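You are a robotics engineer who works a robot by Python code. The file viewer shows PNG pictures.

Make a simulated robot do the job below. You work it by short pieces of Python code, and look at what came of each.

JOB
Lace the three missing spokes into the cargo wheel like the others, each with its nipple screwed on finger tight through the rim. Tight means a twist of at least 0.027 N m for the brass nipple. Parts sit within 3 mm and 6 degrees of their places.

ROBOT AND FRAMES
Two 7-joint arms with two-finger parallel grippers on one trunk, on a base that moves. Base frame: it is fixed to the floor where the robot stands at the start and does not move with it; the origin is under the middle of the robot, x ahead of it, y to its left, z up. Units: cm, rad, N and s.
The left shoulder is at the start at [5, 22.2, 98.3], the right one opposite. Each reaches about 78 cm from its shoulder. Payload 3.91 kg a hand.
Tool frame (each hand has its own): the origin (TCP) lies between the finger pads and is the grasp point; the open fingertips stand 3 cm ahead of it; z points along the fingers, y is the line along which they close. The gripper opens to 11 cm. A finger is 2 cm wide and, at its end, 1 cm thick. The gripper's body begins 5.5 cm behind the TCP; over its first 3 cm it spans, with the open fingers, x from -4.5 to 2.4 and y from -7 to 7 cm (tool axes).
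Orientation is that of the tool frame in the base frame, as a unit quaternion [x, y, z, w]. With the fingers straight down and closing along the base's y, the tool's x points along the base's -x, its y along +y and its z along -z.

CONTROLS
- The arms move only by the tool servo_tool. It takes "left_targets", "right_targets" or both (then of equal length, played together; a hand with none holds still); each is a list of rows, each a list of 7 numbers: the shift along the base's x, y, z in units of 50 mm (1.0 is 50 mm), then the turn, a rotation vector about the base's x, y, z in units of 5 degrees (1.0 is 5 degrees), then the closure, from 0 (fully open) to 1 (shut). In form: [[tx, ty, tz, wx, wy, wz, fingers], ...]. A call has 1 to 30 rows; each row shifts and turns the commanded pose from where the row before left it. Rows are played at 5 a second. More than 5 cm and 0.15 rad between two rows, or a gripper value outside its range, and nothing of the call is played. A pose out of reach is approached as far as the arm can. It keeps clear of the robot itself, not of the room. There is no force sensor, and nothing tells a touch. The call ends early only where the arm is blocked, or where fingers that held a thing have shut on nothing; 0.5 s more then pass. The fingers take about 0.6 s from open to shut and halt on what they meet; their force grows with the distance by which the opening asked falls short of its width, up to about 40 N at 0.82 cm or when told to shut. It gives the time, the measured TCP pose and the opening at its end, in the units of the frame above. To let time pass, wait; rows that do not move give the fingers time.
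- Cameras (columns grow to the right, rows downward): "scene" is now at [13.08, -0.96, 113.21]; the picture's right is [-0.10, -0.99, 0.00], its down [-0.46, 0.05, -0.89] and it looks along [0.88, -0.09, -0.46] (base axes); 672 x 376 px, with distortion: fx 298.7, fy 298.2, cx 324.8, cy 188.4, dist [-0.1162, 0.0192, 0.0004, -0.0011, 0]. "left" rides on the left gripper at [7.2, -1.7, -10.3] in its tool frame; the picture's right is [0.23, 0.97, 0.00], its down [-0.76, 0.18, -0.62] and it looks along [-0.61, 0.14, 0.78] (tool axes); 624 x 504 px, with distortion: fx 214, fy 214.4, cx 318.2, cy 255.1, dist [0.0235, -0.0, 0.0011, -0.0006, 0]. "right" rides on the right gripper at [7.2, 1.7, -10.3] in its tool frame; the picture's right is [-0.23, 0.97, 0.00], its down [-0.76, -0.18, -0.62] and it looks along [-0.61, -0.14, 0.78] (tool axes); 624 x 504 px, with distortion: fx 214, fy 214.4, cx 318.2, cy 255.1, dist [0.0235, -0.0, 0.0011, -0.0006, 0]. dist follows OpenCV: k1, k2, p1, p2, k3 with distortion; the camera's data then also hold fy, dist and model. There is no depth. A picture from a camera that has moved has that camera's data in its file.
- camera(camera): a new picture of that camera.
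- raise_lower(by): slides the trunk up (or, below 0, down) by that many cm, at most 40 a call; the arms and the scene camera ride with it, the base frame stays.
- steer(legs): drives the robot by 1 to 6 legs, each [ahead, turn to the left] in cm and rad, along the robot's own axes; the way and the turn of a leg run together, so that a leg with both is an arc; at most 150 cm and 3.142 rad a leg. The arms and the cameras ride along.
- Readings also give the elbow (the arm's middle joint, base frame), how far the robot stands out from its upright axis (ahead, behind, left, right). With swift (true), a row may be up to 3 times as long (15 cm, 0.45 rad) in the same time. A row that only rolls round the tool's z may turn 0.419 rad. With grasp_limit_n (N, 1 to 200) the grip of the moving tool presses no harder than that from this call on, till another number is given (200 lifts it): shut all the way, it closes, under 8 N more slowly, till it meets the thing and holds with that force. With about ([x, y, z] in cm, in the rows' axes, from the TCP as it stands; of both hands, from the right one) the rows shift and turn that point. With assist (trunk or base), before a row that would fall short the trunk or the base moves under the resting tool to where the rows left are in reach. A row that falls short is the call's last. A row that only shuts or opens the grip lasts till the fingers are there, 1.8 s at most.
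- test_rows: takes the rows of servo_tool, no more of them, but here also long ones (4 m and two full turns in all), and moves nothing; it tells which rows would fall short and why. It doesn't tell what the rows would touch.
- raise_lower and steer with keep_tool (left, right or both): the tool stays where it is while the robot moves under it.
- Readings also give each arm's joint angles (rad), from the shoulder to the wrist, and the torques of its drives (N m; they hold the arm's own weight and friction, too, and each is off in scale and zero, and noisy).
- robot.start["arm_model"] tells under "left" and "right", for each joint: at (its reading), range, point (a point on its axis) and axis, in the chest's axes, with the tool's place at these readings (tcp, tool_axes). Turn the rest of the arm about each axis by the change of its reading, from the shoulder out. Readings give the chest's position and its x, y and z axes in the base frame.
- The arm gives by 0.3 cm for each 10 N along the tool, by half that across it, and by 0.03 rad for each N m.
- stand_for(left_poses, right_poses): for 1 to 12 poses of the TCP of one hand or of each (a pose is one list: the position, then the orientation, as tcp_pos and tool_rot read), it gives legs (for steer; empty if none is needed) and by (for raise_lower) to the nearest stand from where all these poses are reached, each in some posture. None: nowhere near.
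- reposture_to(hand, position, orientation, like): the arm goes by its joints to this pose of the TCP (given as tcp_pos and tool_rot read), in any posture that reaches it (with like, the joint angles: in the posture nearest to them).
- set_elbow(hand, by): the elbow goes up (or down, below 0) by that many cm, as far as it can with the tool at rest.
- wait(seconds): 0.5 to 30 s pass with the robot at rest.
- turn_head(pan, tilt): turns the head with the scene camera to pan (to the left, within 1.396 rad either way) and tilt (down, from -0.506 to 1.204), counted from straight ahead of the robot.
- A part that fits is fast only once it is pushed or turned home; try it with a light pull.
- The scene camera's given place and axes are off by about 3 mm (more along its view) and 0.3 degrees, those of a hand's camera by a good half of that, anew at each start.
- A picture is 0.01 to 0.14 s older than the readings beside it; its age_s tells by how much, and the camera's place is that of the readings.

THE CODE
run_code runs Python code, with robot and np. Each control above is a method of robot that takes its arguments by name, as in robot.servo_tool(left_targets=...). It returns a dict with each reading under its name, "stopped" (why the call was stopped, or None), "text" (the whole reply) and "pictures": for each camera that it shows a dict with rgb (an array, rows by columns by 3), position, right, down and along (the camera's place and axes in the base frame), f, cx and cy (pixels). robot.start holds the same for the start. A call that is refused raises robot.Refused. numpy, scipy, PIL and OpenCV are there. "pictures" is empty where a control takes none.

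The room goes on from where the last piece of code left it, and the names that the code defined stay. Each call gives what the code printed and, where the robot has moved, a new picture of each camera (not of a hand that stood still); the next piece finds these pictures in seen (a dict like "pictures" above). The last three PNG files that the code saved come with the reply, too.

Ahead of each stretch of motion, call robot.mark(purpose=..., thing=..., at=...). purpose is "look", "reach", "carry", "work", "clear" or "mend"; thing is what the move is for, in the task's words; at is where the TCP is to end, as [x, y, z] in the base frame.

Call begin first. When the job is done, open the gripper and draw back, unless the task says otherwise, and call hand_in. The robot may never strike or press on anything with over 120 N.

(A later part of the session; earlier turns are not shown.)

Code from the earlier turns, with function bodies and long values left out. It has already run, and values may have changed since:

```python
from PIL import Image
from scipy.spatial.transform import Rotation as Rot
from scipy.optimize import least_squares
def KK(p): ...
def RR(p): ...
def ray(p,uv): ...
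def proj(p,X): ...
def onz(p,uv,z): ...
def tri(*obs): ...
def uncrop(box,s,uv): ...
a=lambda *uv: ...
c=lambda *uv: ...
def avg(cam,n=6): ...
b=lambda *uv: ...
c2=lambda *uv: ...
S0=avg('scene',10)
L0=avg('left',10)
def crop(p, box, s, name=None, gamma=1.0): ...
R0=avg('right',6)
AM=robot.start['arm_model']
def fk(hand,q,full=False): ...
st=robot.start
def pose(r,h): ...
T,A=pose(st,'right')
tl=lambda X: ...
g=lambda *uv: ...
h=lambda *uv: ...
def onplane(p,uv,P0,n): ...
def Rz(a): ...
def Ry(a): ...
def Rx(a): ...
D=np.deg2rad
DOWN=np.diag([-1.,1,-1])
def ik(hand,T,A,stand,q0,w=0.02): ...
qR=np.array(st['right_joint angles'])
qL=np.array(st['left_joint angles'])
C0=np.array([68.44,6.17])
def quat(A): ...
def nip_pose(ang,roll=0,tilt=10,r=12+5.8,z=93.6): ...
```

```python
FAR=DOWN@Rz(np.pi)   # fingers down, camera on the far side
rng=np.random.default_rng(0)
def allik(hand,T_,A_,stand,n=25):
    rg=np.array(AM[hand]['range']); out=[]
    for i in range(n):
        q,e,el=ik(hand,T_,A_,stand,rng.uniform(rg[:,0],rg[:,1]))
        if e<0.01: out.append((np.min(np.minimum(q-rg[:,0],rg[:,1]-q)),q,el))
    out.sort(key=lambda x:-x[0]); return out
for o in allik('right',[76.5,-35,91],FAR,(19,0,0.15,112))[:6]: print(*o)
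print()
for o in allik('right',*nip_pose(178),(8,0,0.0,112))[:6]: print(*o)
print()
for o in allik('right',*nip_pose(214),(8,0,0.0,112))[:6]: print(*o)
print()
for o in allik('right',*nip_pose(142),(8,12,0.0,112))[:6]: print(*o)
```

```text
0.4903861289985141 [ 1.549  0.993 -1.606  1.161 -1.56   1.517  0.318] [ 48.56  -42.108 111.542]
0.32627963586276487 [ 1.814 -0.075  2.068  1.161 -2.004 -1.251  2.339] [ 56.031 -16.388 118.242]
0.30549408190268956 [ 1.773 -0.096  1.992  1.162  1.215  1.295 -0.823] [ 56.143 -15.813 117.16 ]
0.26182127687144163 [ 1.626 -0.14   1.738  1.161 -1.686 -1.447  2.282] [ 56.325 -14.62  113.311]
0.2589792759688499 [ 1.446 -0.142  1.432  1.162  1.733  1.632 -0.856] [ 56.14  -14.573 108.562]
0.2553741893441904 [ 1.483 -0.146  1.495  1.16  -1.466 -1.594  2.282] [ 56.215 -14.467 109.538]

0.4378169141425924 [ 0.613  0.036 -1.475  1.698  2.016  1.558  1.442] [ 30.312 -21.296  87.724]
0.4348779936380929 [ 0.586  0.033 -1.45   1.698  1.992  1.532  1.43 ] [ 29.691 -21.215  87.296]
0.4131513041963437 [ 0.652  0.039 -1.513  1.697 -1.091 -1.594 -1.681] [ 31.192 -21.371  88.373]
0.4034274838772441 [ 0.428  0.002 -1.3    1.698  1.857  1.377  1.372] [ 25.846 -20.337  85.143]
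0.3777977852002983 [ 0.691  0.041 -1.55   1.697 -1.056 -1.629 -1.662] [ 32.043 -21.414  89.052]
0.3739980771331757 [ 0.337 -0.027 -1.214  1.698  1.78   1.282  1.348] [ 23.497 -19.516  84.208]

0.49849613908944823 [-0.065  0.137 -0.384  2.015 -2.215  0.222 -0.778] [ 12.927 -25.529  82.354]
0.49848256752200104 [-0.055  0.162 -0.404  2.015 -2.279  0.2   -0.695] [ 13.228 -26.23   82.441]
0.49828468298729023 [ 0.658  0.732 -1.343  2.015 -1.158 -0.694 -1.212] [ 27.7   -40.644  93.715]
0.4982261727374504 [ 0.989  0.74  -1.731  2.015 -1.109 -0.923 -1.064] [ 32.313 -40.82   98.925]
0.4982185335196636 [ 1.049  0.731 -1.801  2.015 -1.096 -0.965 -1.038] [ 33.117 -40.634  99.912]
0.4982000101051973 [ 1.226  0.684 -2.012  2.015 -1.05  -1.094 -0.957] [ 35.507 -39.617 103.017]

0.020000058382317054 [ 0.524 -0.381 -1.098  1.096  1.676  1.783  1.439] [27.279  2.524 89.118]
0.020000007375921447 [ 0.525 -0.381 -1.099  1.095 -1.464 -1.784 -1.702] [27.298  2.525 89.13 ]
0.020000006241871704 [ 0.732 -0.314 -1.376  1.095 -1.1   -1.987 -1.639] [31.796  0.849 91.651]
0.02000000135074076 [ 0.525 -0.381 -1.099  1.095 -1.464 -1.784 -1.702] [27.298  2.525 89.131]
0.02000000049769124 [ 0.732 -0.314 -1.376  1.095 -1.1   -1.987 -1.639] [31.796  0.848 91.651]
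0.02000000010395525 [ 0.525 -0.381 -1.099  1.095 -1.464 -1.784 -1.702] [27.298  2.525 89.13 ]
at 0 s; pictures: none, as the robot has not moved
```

```python
PIC={'S0':S0,'L0':L0,'R0':R0}
for k,hd in (('L0','left'),('R0','right')): PIC[k]['tcp']=pose(st,hd)
def show(r,keys=None):
    global st
    st=r
    print('stopped:',r['stopped'],'| t',r['clock'])
    for hd in ('left','right'):
        if keys and hd not in keys: continue
        print(hd,r[hd+'_tcp_pos'],r[hd+'_tool_rot'],'w',r[hd+'_grip_width'],'\n  q',r[hd+'_joint angles'],'\n  tau',r[hd+'_joint torques'],'elbow',r[hd+'_elbow'])
def snap(name,cam,n=6):
    p=avg(cam,n)
    if cam!='scene': p['tcp']=pose(st,cam)
    p['cam']=cam
    PIC[name]=p; return p
robot.mark(purpose='reach',thing='spokes on the tray',at=[59,-25,112])
show(robot.raise_lower(by=12))
snap('S1','scene'); snap('L1','left'); snap('R1','right')
r=robot.steer(legs=[[19,0.15]]); show(r); print(r['text'])
snap('S2','scene'); snap('L2','left'); snap('R2','right')
r=robot.turn_head(pan=-0.42,tilt=0.75); show(r)
snap('S3','scene',10)
```

```text
stopped: None | t 2.0
left [40.39, 1.66, 129.82] [0.0, 1.0, 0.0, 0.001] w 11.03 
  q [2.583, -0.056, -2.068, 0.738, -0.511, 2.011, -2.367] 
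  tau [9.01, 3.47, 1.19, -3.93, 0.06, 0.02, -0.02] elbow [21.74, 18.68, 134.98]
right [35.73, -32.22, 111.97] [0.0, 1.0, 0.0, -0.001] w 11.03 
  q [-0.155, 2.258, 0.449, 1.854, 2.286, -1.581, 0.501] 
  tau [4.53, 4.59, 5.47, -4.98, 0.13, -0.16, -0.08] elbow [9.58, -44.58, 129.22]
stopped: stopped in leg 1: the robot was blocked (the scanner: something stands in the base's way); the commanded pose is now the measured one | t 8.0
left [54.18, 6.83, 129.79] [-0.054, 0.999, -0.001, 0.001] w 11.03 
  q [2.583, -0.058, -2.068, 0.737, -0.511, 2.011, -2.367] 
  tau [8.96, 3.86, 1.31, -3.66, 0.07, -0.08, 0.03] elbow [33.3, 21.66, 134.87]
right [53.26, -27.35, 112.09] [-0.053, 0.999, -0.001, 0.0] w 11.03 
  q [-0.154, 2.26, 0.45, 1.852, 2.288, -1.581, 0.501] 
  tau [4.09, 4.23, 5.26, -4.59, 0.02, -0.04, -0.03] elbow [28.63, -42.62, 129.31]
clock: 8.0
left_tcp_pos: [54.18, 6.83, 129.79]
left_tool_rot: [-0.054, 0.999, -0.001, 0.001]
left_grip_width: 11.03
left_joint angles: [2.583, -0.058, -2.068, 0.737, -0.511, 2.011, -2.367]
left_joint torques: [8.96, 3.86, 1.31, -3.66, 0.07, -0.08, 0.03]
left_elbow: [33.3, 21.66, 134.87]
right_tcp_pos: [53.26, -27.35, 112.09]
right_tool_rot: [-0.053, 0.999, -0.001, 0.0]
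right_grip_width: 11.03
right_joint angles: [-0.154, 2.26, 0.45, 1.852, 2.288, -1.581, 0.501]
right_joint torques: [4.09, 4.23, 5.26, -4.59, 0.02, -0.04, -0.03]
right_elbow: [28.63, -42.62, 129.31]
trunk travel left (down, up): [-34.5, 13.7]
robot x, y, heading: [14.04, 0.92, 0.106]
stands out: [45.1, 29.3, 29.3, 52.1]
chest position: [14.19, 0.65, 110.31]
chest axes: [[0.9943, 0.1064, 0.0], [-0.1064, 0.9943, 0.0], [0.0, 0.0, 1.0]]
head pan, tilt: [-0.105, 0.483]
stopped in leg 1: the robot was blocked (the scanner: something stands in the base's way); the commanded pose is now the measured one
stopped: None | t 9.2
left [54.18, 6.83, 129.79] [-0.054, 0.999, -0.001, 0.001] w 11.03 
  q [2.583, -0.058, -2.068, 0.737, -0.511, 2.011, -2.367] 
  tau [8.84, 3.8, 1.42, -3.72, 0.05, -0.09, -0.01] elbow [33.3, 21.66, 134.87]
right [53.26, -27.35, 112.09] [-0.053, 0.999, -0.001, 0.0] w 11.03 
  q [-0.154, 2.26, 0.449, 1.852, 2.288, -1.581, 0.501] 
  tau [4.26, 4.01, 5.1, -4.6, 0.06, -0.05, -0.04] elbow [28.63, -42.62, 129.31]
at 9 s; pictures: scene, right, left
```

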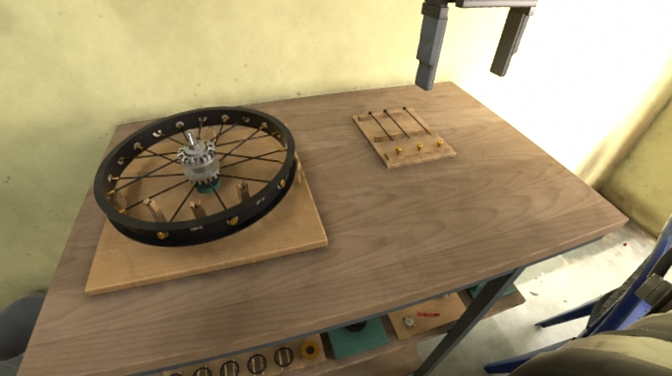

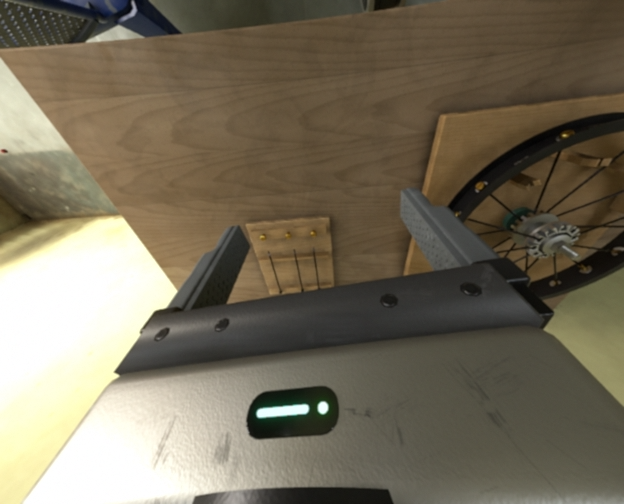

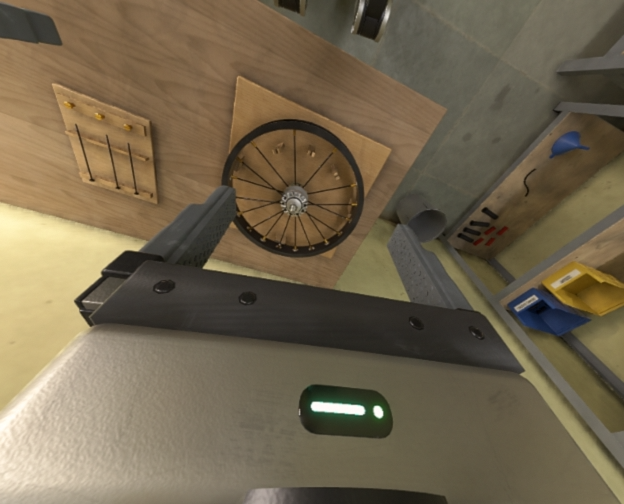

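```python
crop(PIC['S3'],(90,100,310,255),6,'a.png',0.7)
crop(PIC['R2'],(440,105,624,305),6,'b.png',0.6)
crop(PIC['L2'],(215,112,370,265),8,'c.png',0.7)
```

```text
at 9 s; pictures: a.png, b.png, c.png
```

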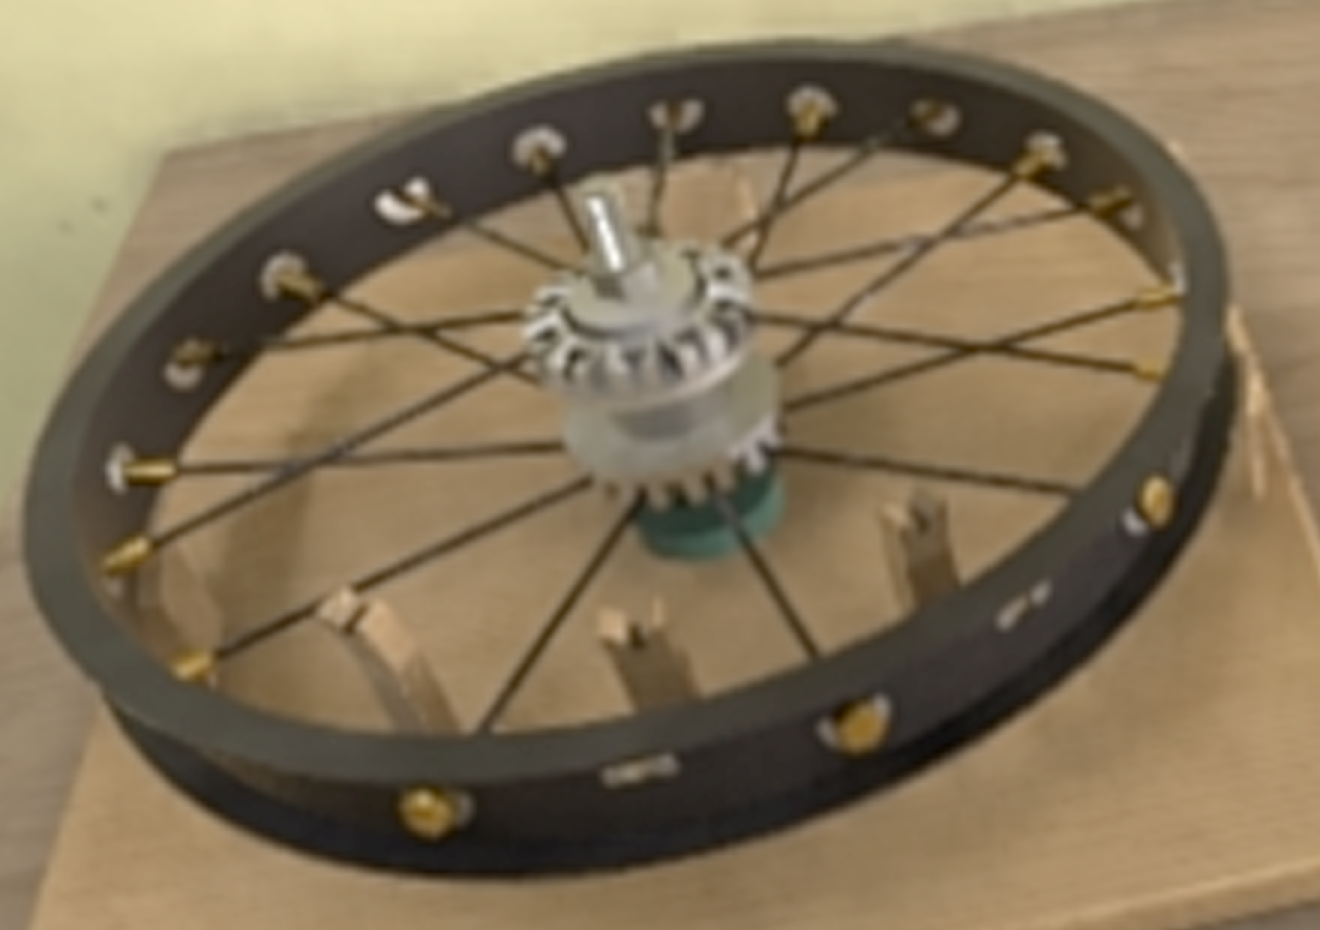

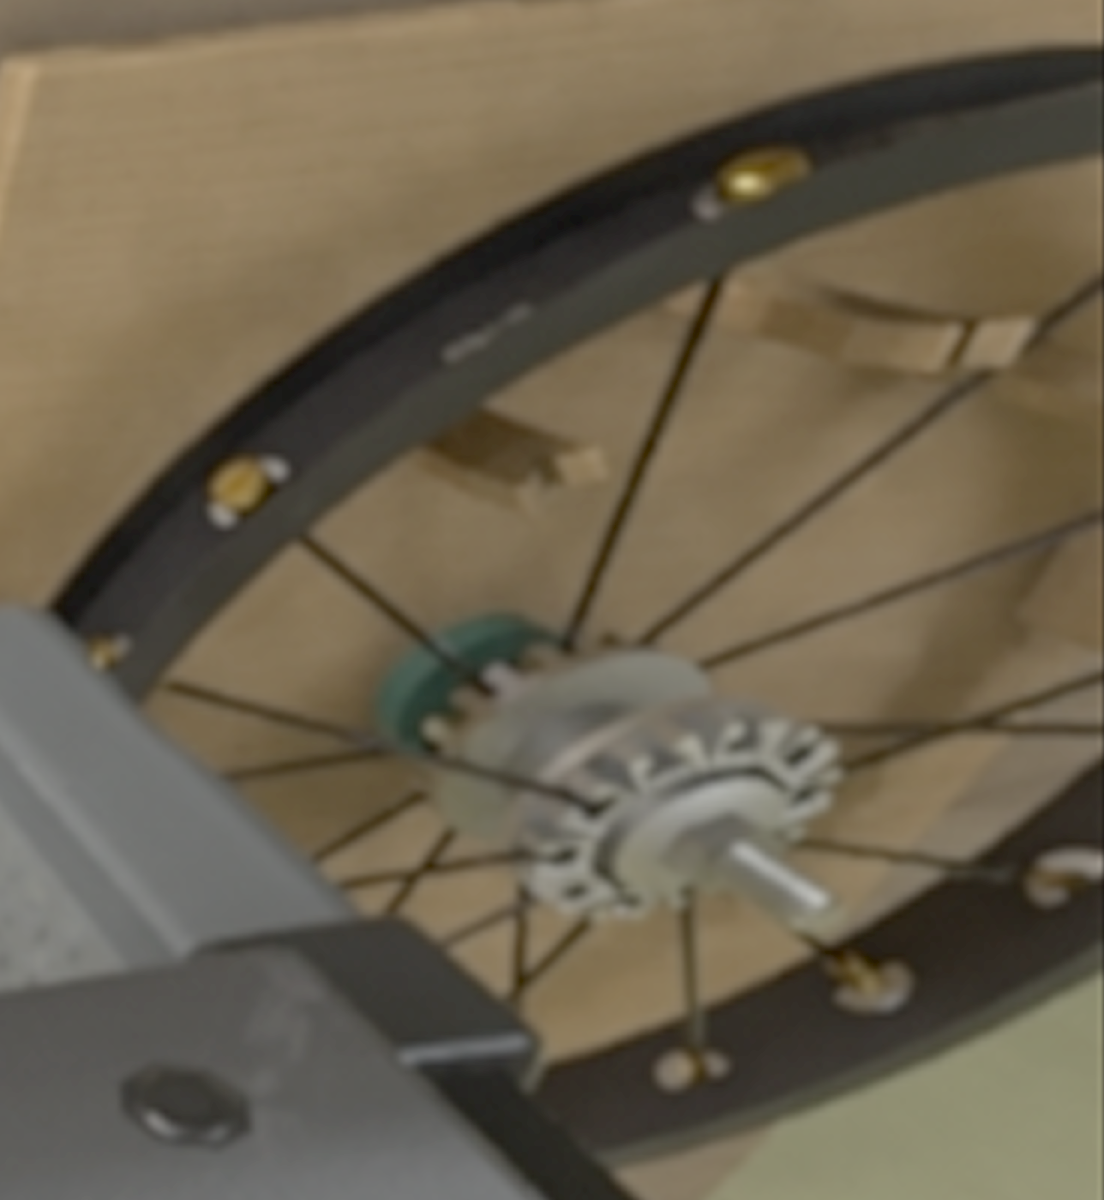

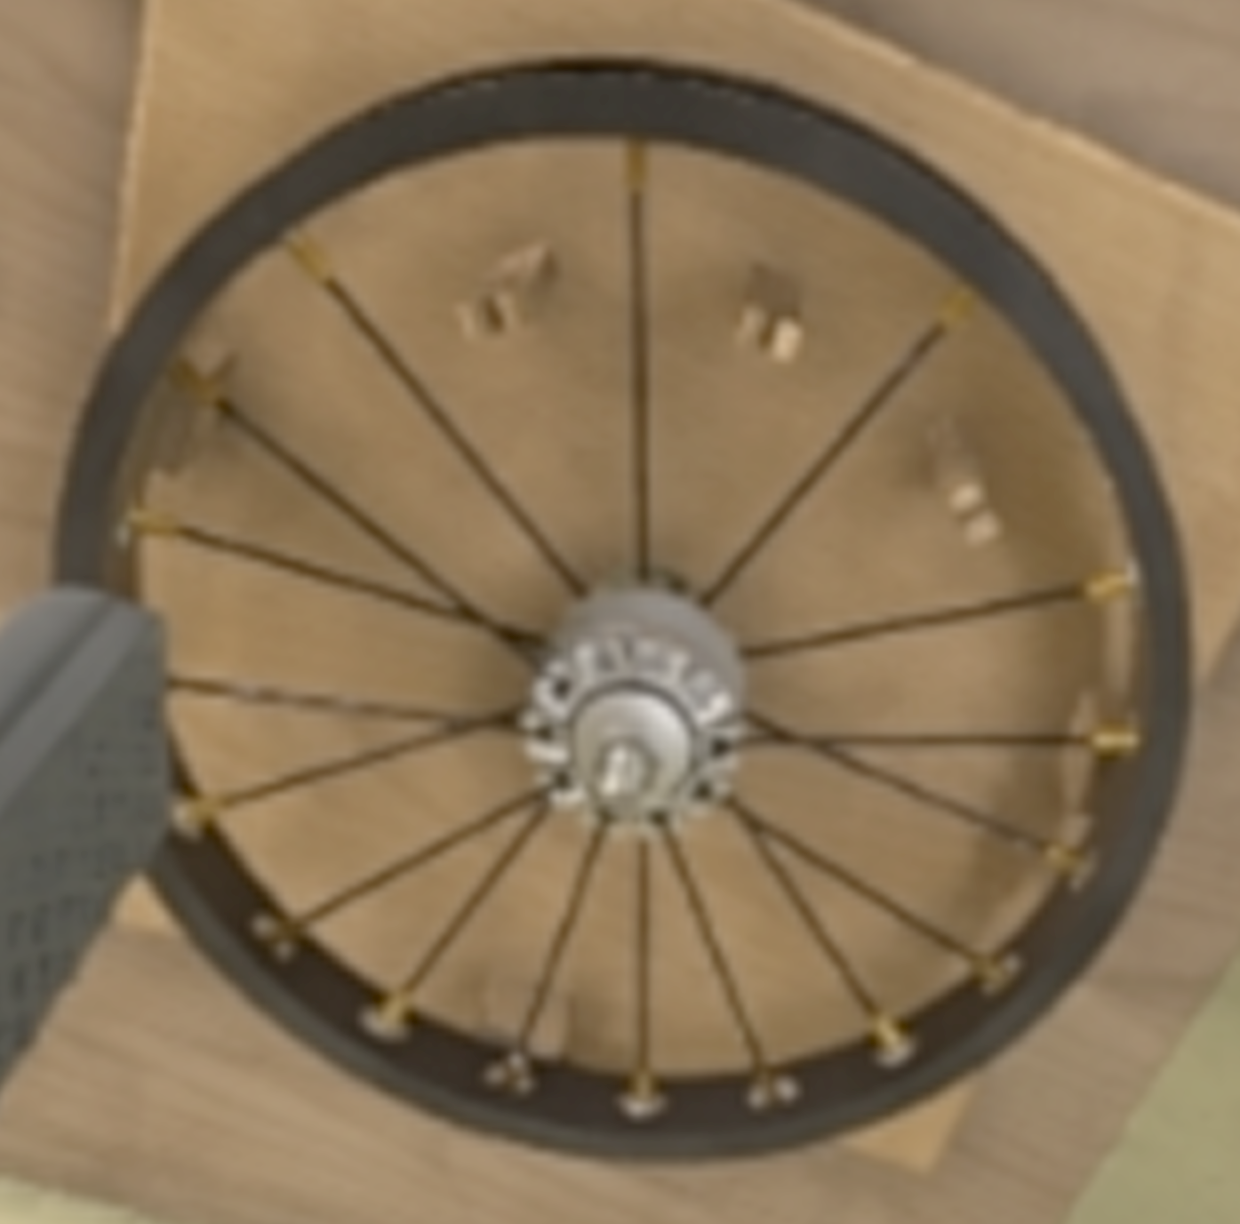

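```python
for k in PIC:
    p=PIC[k]; p['cam']={'S':'scene','L':'left','R':'right'}[k[0]]
    print(k,p['position'],p['along'], (p['tcp'][1].T@(p['position']-p['tcp'][0]), (RR(p)@p['tcp'][1]).ravel()) if 'tcp' in p else '')
from scipy.ndimage import map_coordinates, gaussian_filter
CAL={c:np.zeros(6) for c in ('scene','left','right')}
def cor(p,cal=None):
    d=(cal or CAL)[p['cam']]; R=RR(p); q=dict(p)
    q['position']=p['position']+R.T@d[:3]; R2=Rot.from_rotvec(d[3:]).as_matrix()@R
    q['right'],q['down'],q['along']=R2; return q
a3=lambda *uv:uncrop((90,100),6,uv); r2=lambda *uv:uncrop((440,105),6,uv); l2=lambda *uv:uncrop((215,112),8,uv)
S3,R2,L2=PIC['S3'],PIC['R2'],PIC['L2']
print('axle top',tri((S3,a3(597,192)),(R2,r2(818,912)),(L2,l2(617,787))))
print('V142',tri((S3,a3(345,612)),(L2,l2(974,510)),(S0,a(402,312))))
print('V178',tri((S3,a3(632,630)),(L2,l2(768,332)),(R2,r2(960,340))))
print('V214',tri((S3,a3(912,520)),(L2,l2(488,318)),(R2,r2(545,472))))
print('n196',tri((S3,a3(858,727)),(R2,r2(755,176)),(S0,a(730,409)),(L0,c(497,338))))
print('n232',tri((S3,a3(1156,498)),(R2,r2(238,486)),(S0,a(971,330))))
print('n160',tri((S3,a3(428,812)),(S0,a(428,420)),(L0,c(773,402))))
print('shank end 106',tri((S3,a3(150,543)),(L2,l2(1090,740))))
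print('shank end 88',tri((S3,a3(175,468)),(L2,l2(1045,848))))
```

```text
S0 [ 13.08  -0.96 113.21] [ 0.881 -0.092 -0.465] 
L0 [ 33.1    0.13 128.14] [ 0.608  0.141 -0.782] (array([  7.219,  -1.59 , -10.344]), array([ 0.229,  0.973,  0.001, -0.762,  0.18 , -0.622, -0.606,  0.141,  0.783]))
R0 [ 28.39 -30.63 110.37] [ 0.606 -0.142 -0.783] (array([  7.281,   1.48 , -10.245]), array([-0.227,  0.974,  0.001, -0.761, -0.177, -0.624, -0.608, -0.142,  0.781]))
S1 [ 13.09  -0.98 125.19] [ 0.88  -0.092 -0.465] 
L1 [ 33.02   0.04 140.17] [ 0.609  0.141 -0.781] (array([  7.349,  -1.62 , -10.365]), array([ 0.229,  0.973,  0.002, -0.761,  0.18 , -0.624, -0.607,  0.142,  0.782]))
R1 [ 28.59 -30.63 122.16] [ 0.606 -0.143 -0.783] (array([  7.16 ,   1.59 , -10.176]), array([-0.229,  0.973, -0.   , -0.761, -0.179, -0.624, -0.607, -0.143,  0.781]))
S2 [ 27.32   1.19 125.19] [ 0.885  0.002 -0.465] 
L2 [ 46.97   4.28 140.18] [ 0.588  0.205 -0.782] (array([  7.423,  -1.78 , -10.4  ]), array([ 0.227,  0.974, -0.001, -0.763,  0.177, -0.622, -0.606,  0.142,  0.783]))
R2 [ 45.9  -26.6  122.44] [ 0.618 -0.076 -0.782] (array([  7.24 ,   1.504, -10.352]), array([-0.227,  0.974, -0.002, -0.762, -0.178, -0.622, -0.606, -0.14 ,  0.783]))
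S3 [ 26.07  -1.4  122.86] [ 0.696 -0.227 -0.682] 
axle top (array([68.588,  5.988, 99.091]), [array([2.5, 0.3]), array([ 2.3, -1.4]), array([0.5, 1.5])])
V142 (array([59.802, 13.062, 94.623]), [array([1.6, 0.4]), array([1.4, 0.3]), array([ 0.8, -0.6])])
V178 (array([57.809,  6.567, 94.081]), [array([ 2.1, -0.2]), array([0.8, 1.1]), array([ 1.7, -1.3])])
V214 (array([59.761, -0.037, 93.928]), [array([ 2. , -0.4]), array([1.2, 0.6]), array([ 0.7, -0.3])])
n196 (array([54.512,  2.147, 92.812]), [array([ 1. , -0.2]), array([ 1.6, -0.7]), array([0.9, 0.9]), array([0.8, 0.9])])
n232 (array([59.801, -5.712, 92.909]), [array([0.3, 0.2]), array([0.6, 0.4]), array([0.1, 0.3])])
n160 (array([54.47 , 11.365, 93.143]), [array([1.4, 0.3]), array([ 0.3, -0.3]), array([1. , 0.3])])
shank end 106 (array([64.868, 18.695, 94.066]), [array([ 1.4, -0.5]), array([0.9, 0. ])])
shank end 88 (array([68.831, 19.094, 93.378]), [array([ 1.2, -0.4]), array([0.8, 0. ])])
at 9 s; pictures: none, as the robot has not moved
```

```python
from scipy.spatial.transform import Slerp
CMD={hd:list(pose(st,hd))+[0.0] for hd in ('left','right')}
def clo(w): return float(np.clip(1-w/11.0,0,1))
def plan(hand,wps,v=4.0,w=0.12,blend=0.0,ease=True):
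    """wps: list of (T,A,closure or None). returns rows, poses"""
    T0,A0,g0=CMD[hand]; Ts=[np.array(T0,float)];As=[A0];gs=[g0]
    for wp in wps:
        Ts.append(np.array(wp[0],float)); As.append(As[-1] if wp[1] is None else wp[1]); gs.append(gs[-1] if len(wp)<3 or wp[2] is None else wp[2])
    du=[max(np.linalg.norm(Ts[i+1]-Ts[i])/v,Rot.from_matrix(As[i+1]@As[i].T).magnitude()/w,1e-3) for i in range(len(wps))]
    u=np.r_[0,np.cumsum(du)]; U=u[-1]
    n=int(np.ceil(U-1e-9))+(2 if ease and U>1.2 else 0); n=max(n,1)
    sp=np.ones(n)
    if ease and U>1.2: sp=np.minimum(1,np.minimum(np.arange(1,n+1),np.arange(n,0,-1))/3.0)
    s=np.minimum(np.cumsum(sp)/sp.sum()*U,U)
    sl=Slerp(u,Rot.from_matrix(As)); Ts=np.array(Ts)
    def pos(x):
        bw=min(blend,x,U-x); xs=x+np.linspace(-bw,bw,9)
        return np.array([np.interp(xs,u,Ts[:,k]).mean() for k in range(3)])
    poses=[(pos(x),sl(x).as_matrix(),float(np.interp(x,u,gs))) for x in s]
    return poses
def torows(hand,poses):
    T,A,_=CMD[hand]; rows=[]
    for t,a,g_ in poses:
        rows.append([float(x) for x in np.r_[(t-T)/5.0,Rot.from_matrix(a@A.T).as_rotvec()/D(5),g_]]); T,A=t,a
    return rows
LOG=[]
def play(hand,poses,quiet=False,**kw):
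    global st
    for i in range(0,len(poses),30):
        ch=poses[i:i+30]
        r=robot.servo_tool(**{hand+'_targets':torows(hand,ch)},**kw); st=r
        CMD[hand]=list(ch[-1])
        t,a=pose(r,hand); LOG.append((hand,ch[-1],r['clock'],t,a,r[hand+'_joint angles'],r[hand+'_joint torques'],r[hand+'_grip_width']))
        if r['stopped']:
            print('STOPPED',r['text']); CMD[hand]=[t,a,ch[-1][2]]; return r
    if not quiet:
        show(r,[hand]); print('  err',t-CMD[hand][0],np.rad2deg(Rot.from_matrix(a@CMD[hand][1].T).as_rotvec()))
    return r
def go(hand,wps,v=4.0,w=0.12,blend=0.0,quiet=False,**kw): return play(hand,plan(hand,wps,v,w,blend),quiet,**kw)
def test(hand,wps,v=4.0,w=0.12,blend=0.0):
    ps=plan(hand,wps,v,w,blend)
    if len(ps)>30: ps=ps[::-1][::int(np.ceil(len(ps)/30))][::-1]
    print(len(ps),robot.test_rows(**{hand+'_targets':torows(hand,ps)})['text'])
def frame(z,x):
    z=np.array(z,float);z/=np.linalg.norm(z);x=np.array(x,float);x-=z*(x@z);x/=np.linalg.norm(x);return np.c_[x,np.cross(z,x),z]
STAND=(14.19,0.7,0.106,110.3)
AL=frame([-0.05,-0.78,-0.62],[0,0,1]); TL=np.array([63,27.5,104.5])
test('left',[(TL,AL)])
print(ik('left',TL,AL,STAND,qL))
for o in allik('left',TL,AL,STAND)[:4]: print(*o)
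AS=Ry(D(-10))@FAR
print(AS)
for T_ in ([72,-33,100],[76,-30.5,91],[76,-39.8,91]):
    print(*ik('right',T_,AS,STAND,np.array([1.549,0.993,-1.606,1.161,-1.56,1.517,0.318])))
for an in (142,178,214):
    print(*ik('right',np.r_[C0+7.5*np.array([np.cos(D(an)),np.sin(D(an))]),97.5],Rz(D(an-180))@Ry(D(-20))@FAR,STAND,np.array([1.549,0.993,-1.606,1.161,-1.56,1.517,0.318])))
```

```text
16 every row is in reach
(array([ 2.14 ,  0.691, -2.451,  1.159, -0.049,  1.404, -1.734]), np.float64(4.222887358751024e-05), array([ 35.63 ,  43.413, 121.795]))
0.5402991239443982 [ 1.864  0.827 -1.879  1.159 -0.459  1.467 -1.491] [ 35.321  46.026 115.943]
0.3925393006937714 [ 1.513  0.825 -1.246  1.159 -0.834  1.615 -1.296] [ 36.098  46.072 109.7  ]
0.2937577036199923 [ 1.761  0.842 -1.692  1.159  2.569 -1.503  1.715] [ 35.447  46.305 114.096]
0.2893524833926904 [ 1.765  0.842 -1.7    1.159  2.573 -1.501  1.712] [ 35.441  46.298 114.169]
[[ 0.985  0.     0.174]
 [ 0.    -1.     0.   ]
 [ 0.174  0.    -0.985]]
[ 1.733  0.979 -1.538  1.275 -1.601  1.596  0.401] 5.873046695596465e-06 [ 41.939 -42.396 113.318]
[ 1.568  0.83  -1.587  1.095 -1.628  1.391  0.377] 4.356847257677553e-06 [ 45.138 -39.08  110.206]
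[ 1.561  0.899 -1.576  0.891 -1.585  1.384  0.1  ] 2.0791946949836397e-05 [ 43.843 -40.645 110.101]
[ 1.721 -0.091 -1.604  1.183 -1.728  1.74   2.013] 4.668473385191429e-05 [ 49.984 -13.1   114.659]
[ 1.685  0.21  -1.54   1.623 -1.805  1.612  1.543] 4.264820716605395e-05 [ 51.124 -21.972 113.739]
[ 1.654  0.469 -1.507  1.755 -1.731  1.414  0.813] 2.6719538812784967e-05 [ 49.944 -29.569 112.717]
at 9 s; pictures: scene
```

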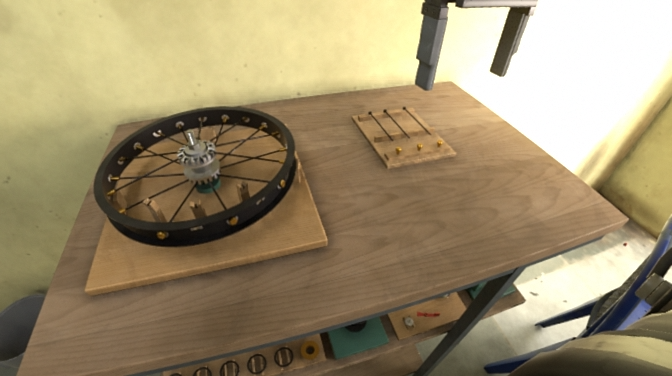

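```python
TL=np.array([63,27,101.0])
robot.mark(purpose='clear',thing='cargo wheel (left hand parks beside it)',at=list(TL))
go('left',[(TL,AL)])
snap('L3','left',8)
T_=np.array([74.5,-31,103.])
robot.mark(purpose='reach',thing='first spoke',at=[76.5,-30.6,91.2])
r=robot.reposture_to(hand='right',position=list(T_),orientation=list(quat(AS)),like=[1.76,0.9,-1.55,1.15,-1.6,1.65,0.4]); show(r)
CMD['right']=[T_,AS,0.0]
snap('R3','right',8); snap('S4','scene')
crop(PIC['L3'],(150,0,480,260),4,'a.png',0.7)
```

```text
stopped: None | t 12.7
left [62.98, 26.95, 100.97] [-0.617, 0.655, -0.298, -0.318] w 11.03 
  q [1.948, 0.789, -2.159, 1.203, -0.286, 1.354, -1.634] 
  tau [12.47, -2.43, 5.09, -1.43, 0.69, 0.01, 0.0] elbow [35.67, 45.68, 117.19]
  err [-0.02 -0.05 -0.03] [-0.099  0.123  0.189]
stopped: None | t 18.2
left [62.98, 26.92, 100.98] [-0.617, 0.656, -0.297, -0.317] w 11.03 
  q [1.951, 0.787, -2.166, 1.203, -0.281, 1.354, -1.639] 
  tau [12.04, -2.63, 5.15, -1.58, 0.78, -0.04, 0.02] elbow [35.44, 45.17, 117.58]
right [74.5, -31.06, 102.95] [0.996, -0.001, 0.089, 0.0] w 11.03 
  q [1.768, 0.848, -1.506, 1.112, -1.611, 1.653, 0.368] 
  tau [8.94, -1.73, 6.41, 0.03, -0.04, -0.14, -0.08] elbow [44.45, -39.62, 114.55]
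at 18 s; pictures: scene, right, left, a.png
```

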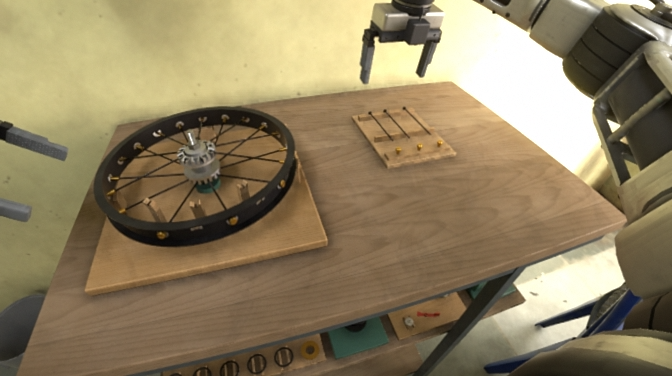

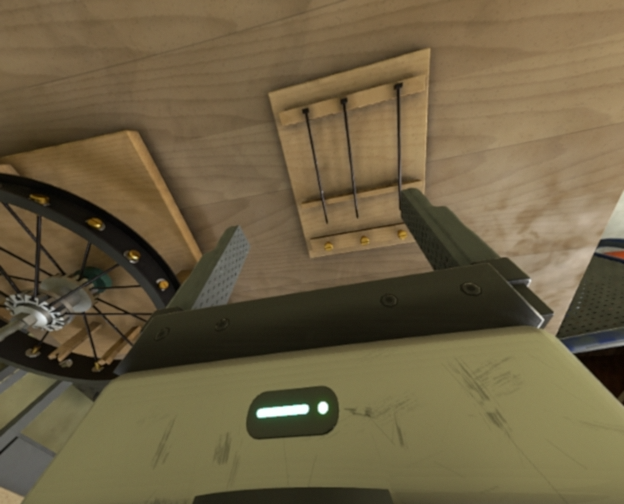

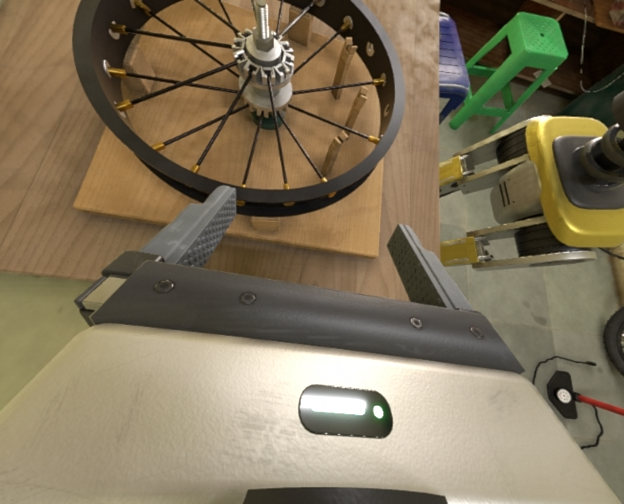

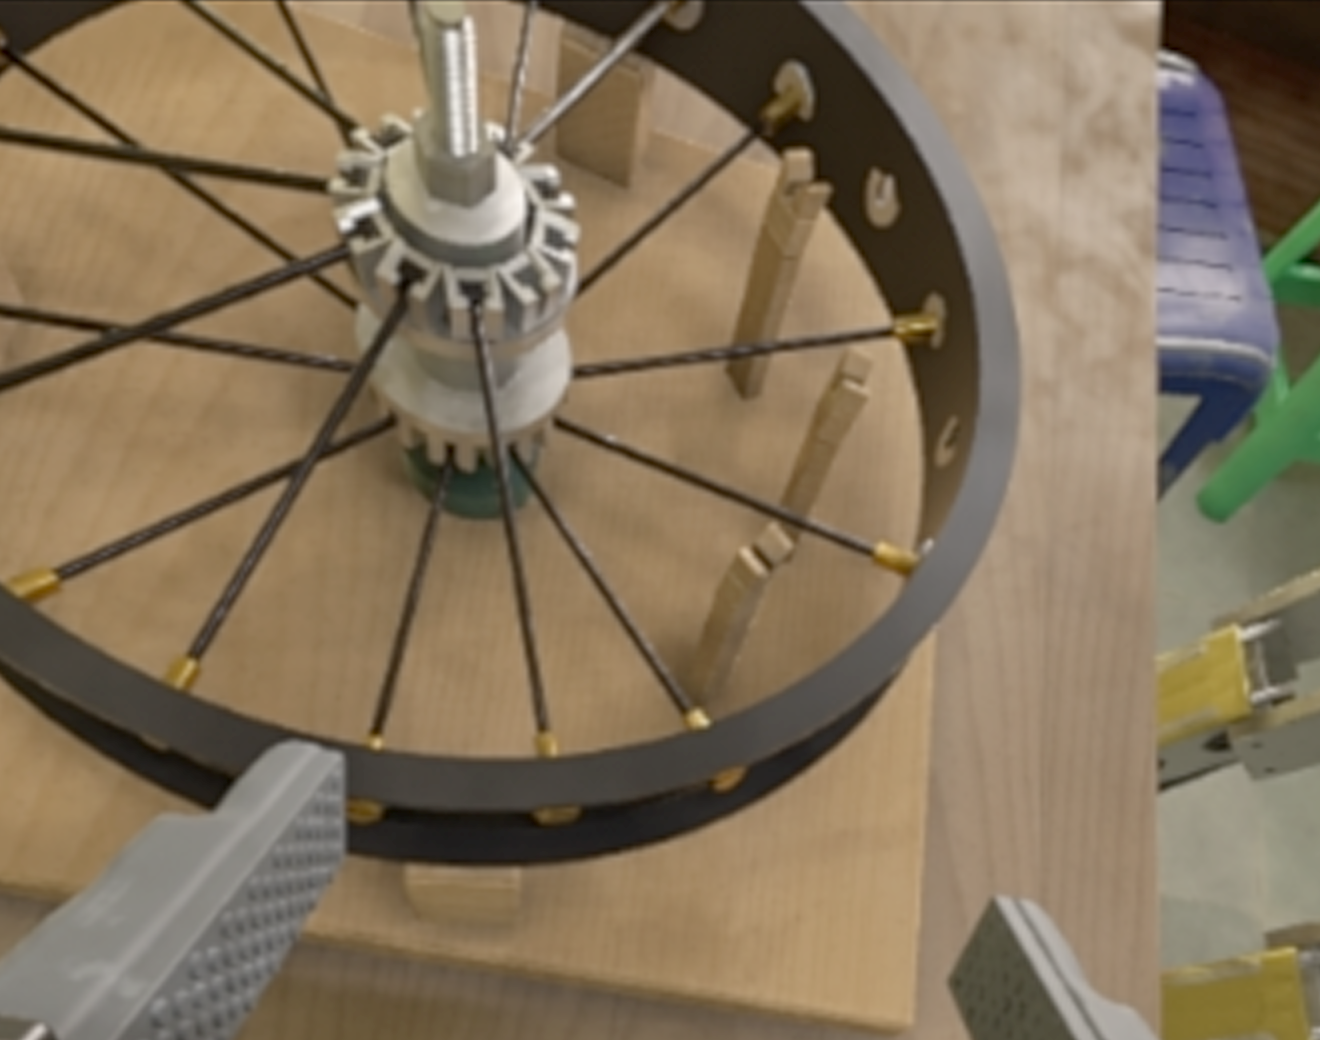

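```python
L3=snap('L3','left',16);R3=PIC['R3'];S4=PIC['S4']
def sheet(ims,name,cols=2):
    H=max(i.shape[0] for i in ims);W=max(i.shape[1] for i in ims);rows=(len(ims)+cols-1)//cols
    o=np.zeros((rows*H,cols*W,3),np.uint8)
    for k,i in enumerate(ims): o[k//cols*H:k//cols*H+i.shape[0],k%cols*W:k%cols*W+i.shape[1]]=i
    Image.fromarray(o).save(name)
crop(L3,(225,0,405,120),8,'a.png',0.9)
crop(R3,(270,65,435,260),6,'b.png',0.7)
crop(S4,(350,0,460,90),10,'c.png',0.6)
```

```text
at 18 s; pictures: a.png, b.png, c.png
```

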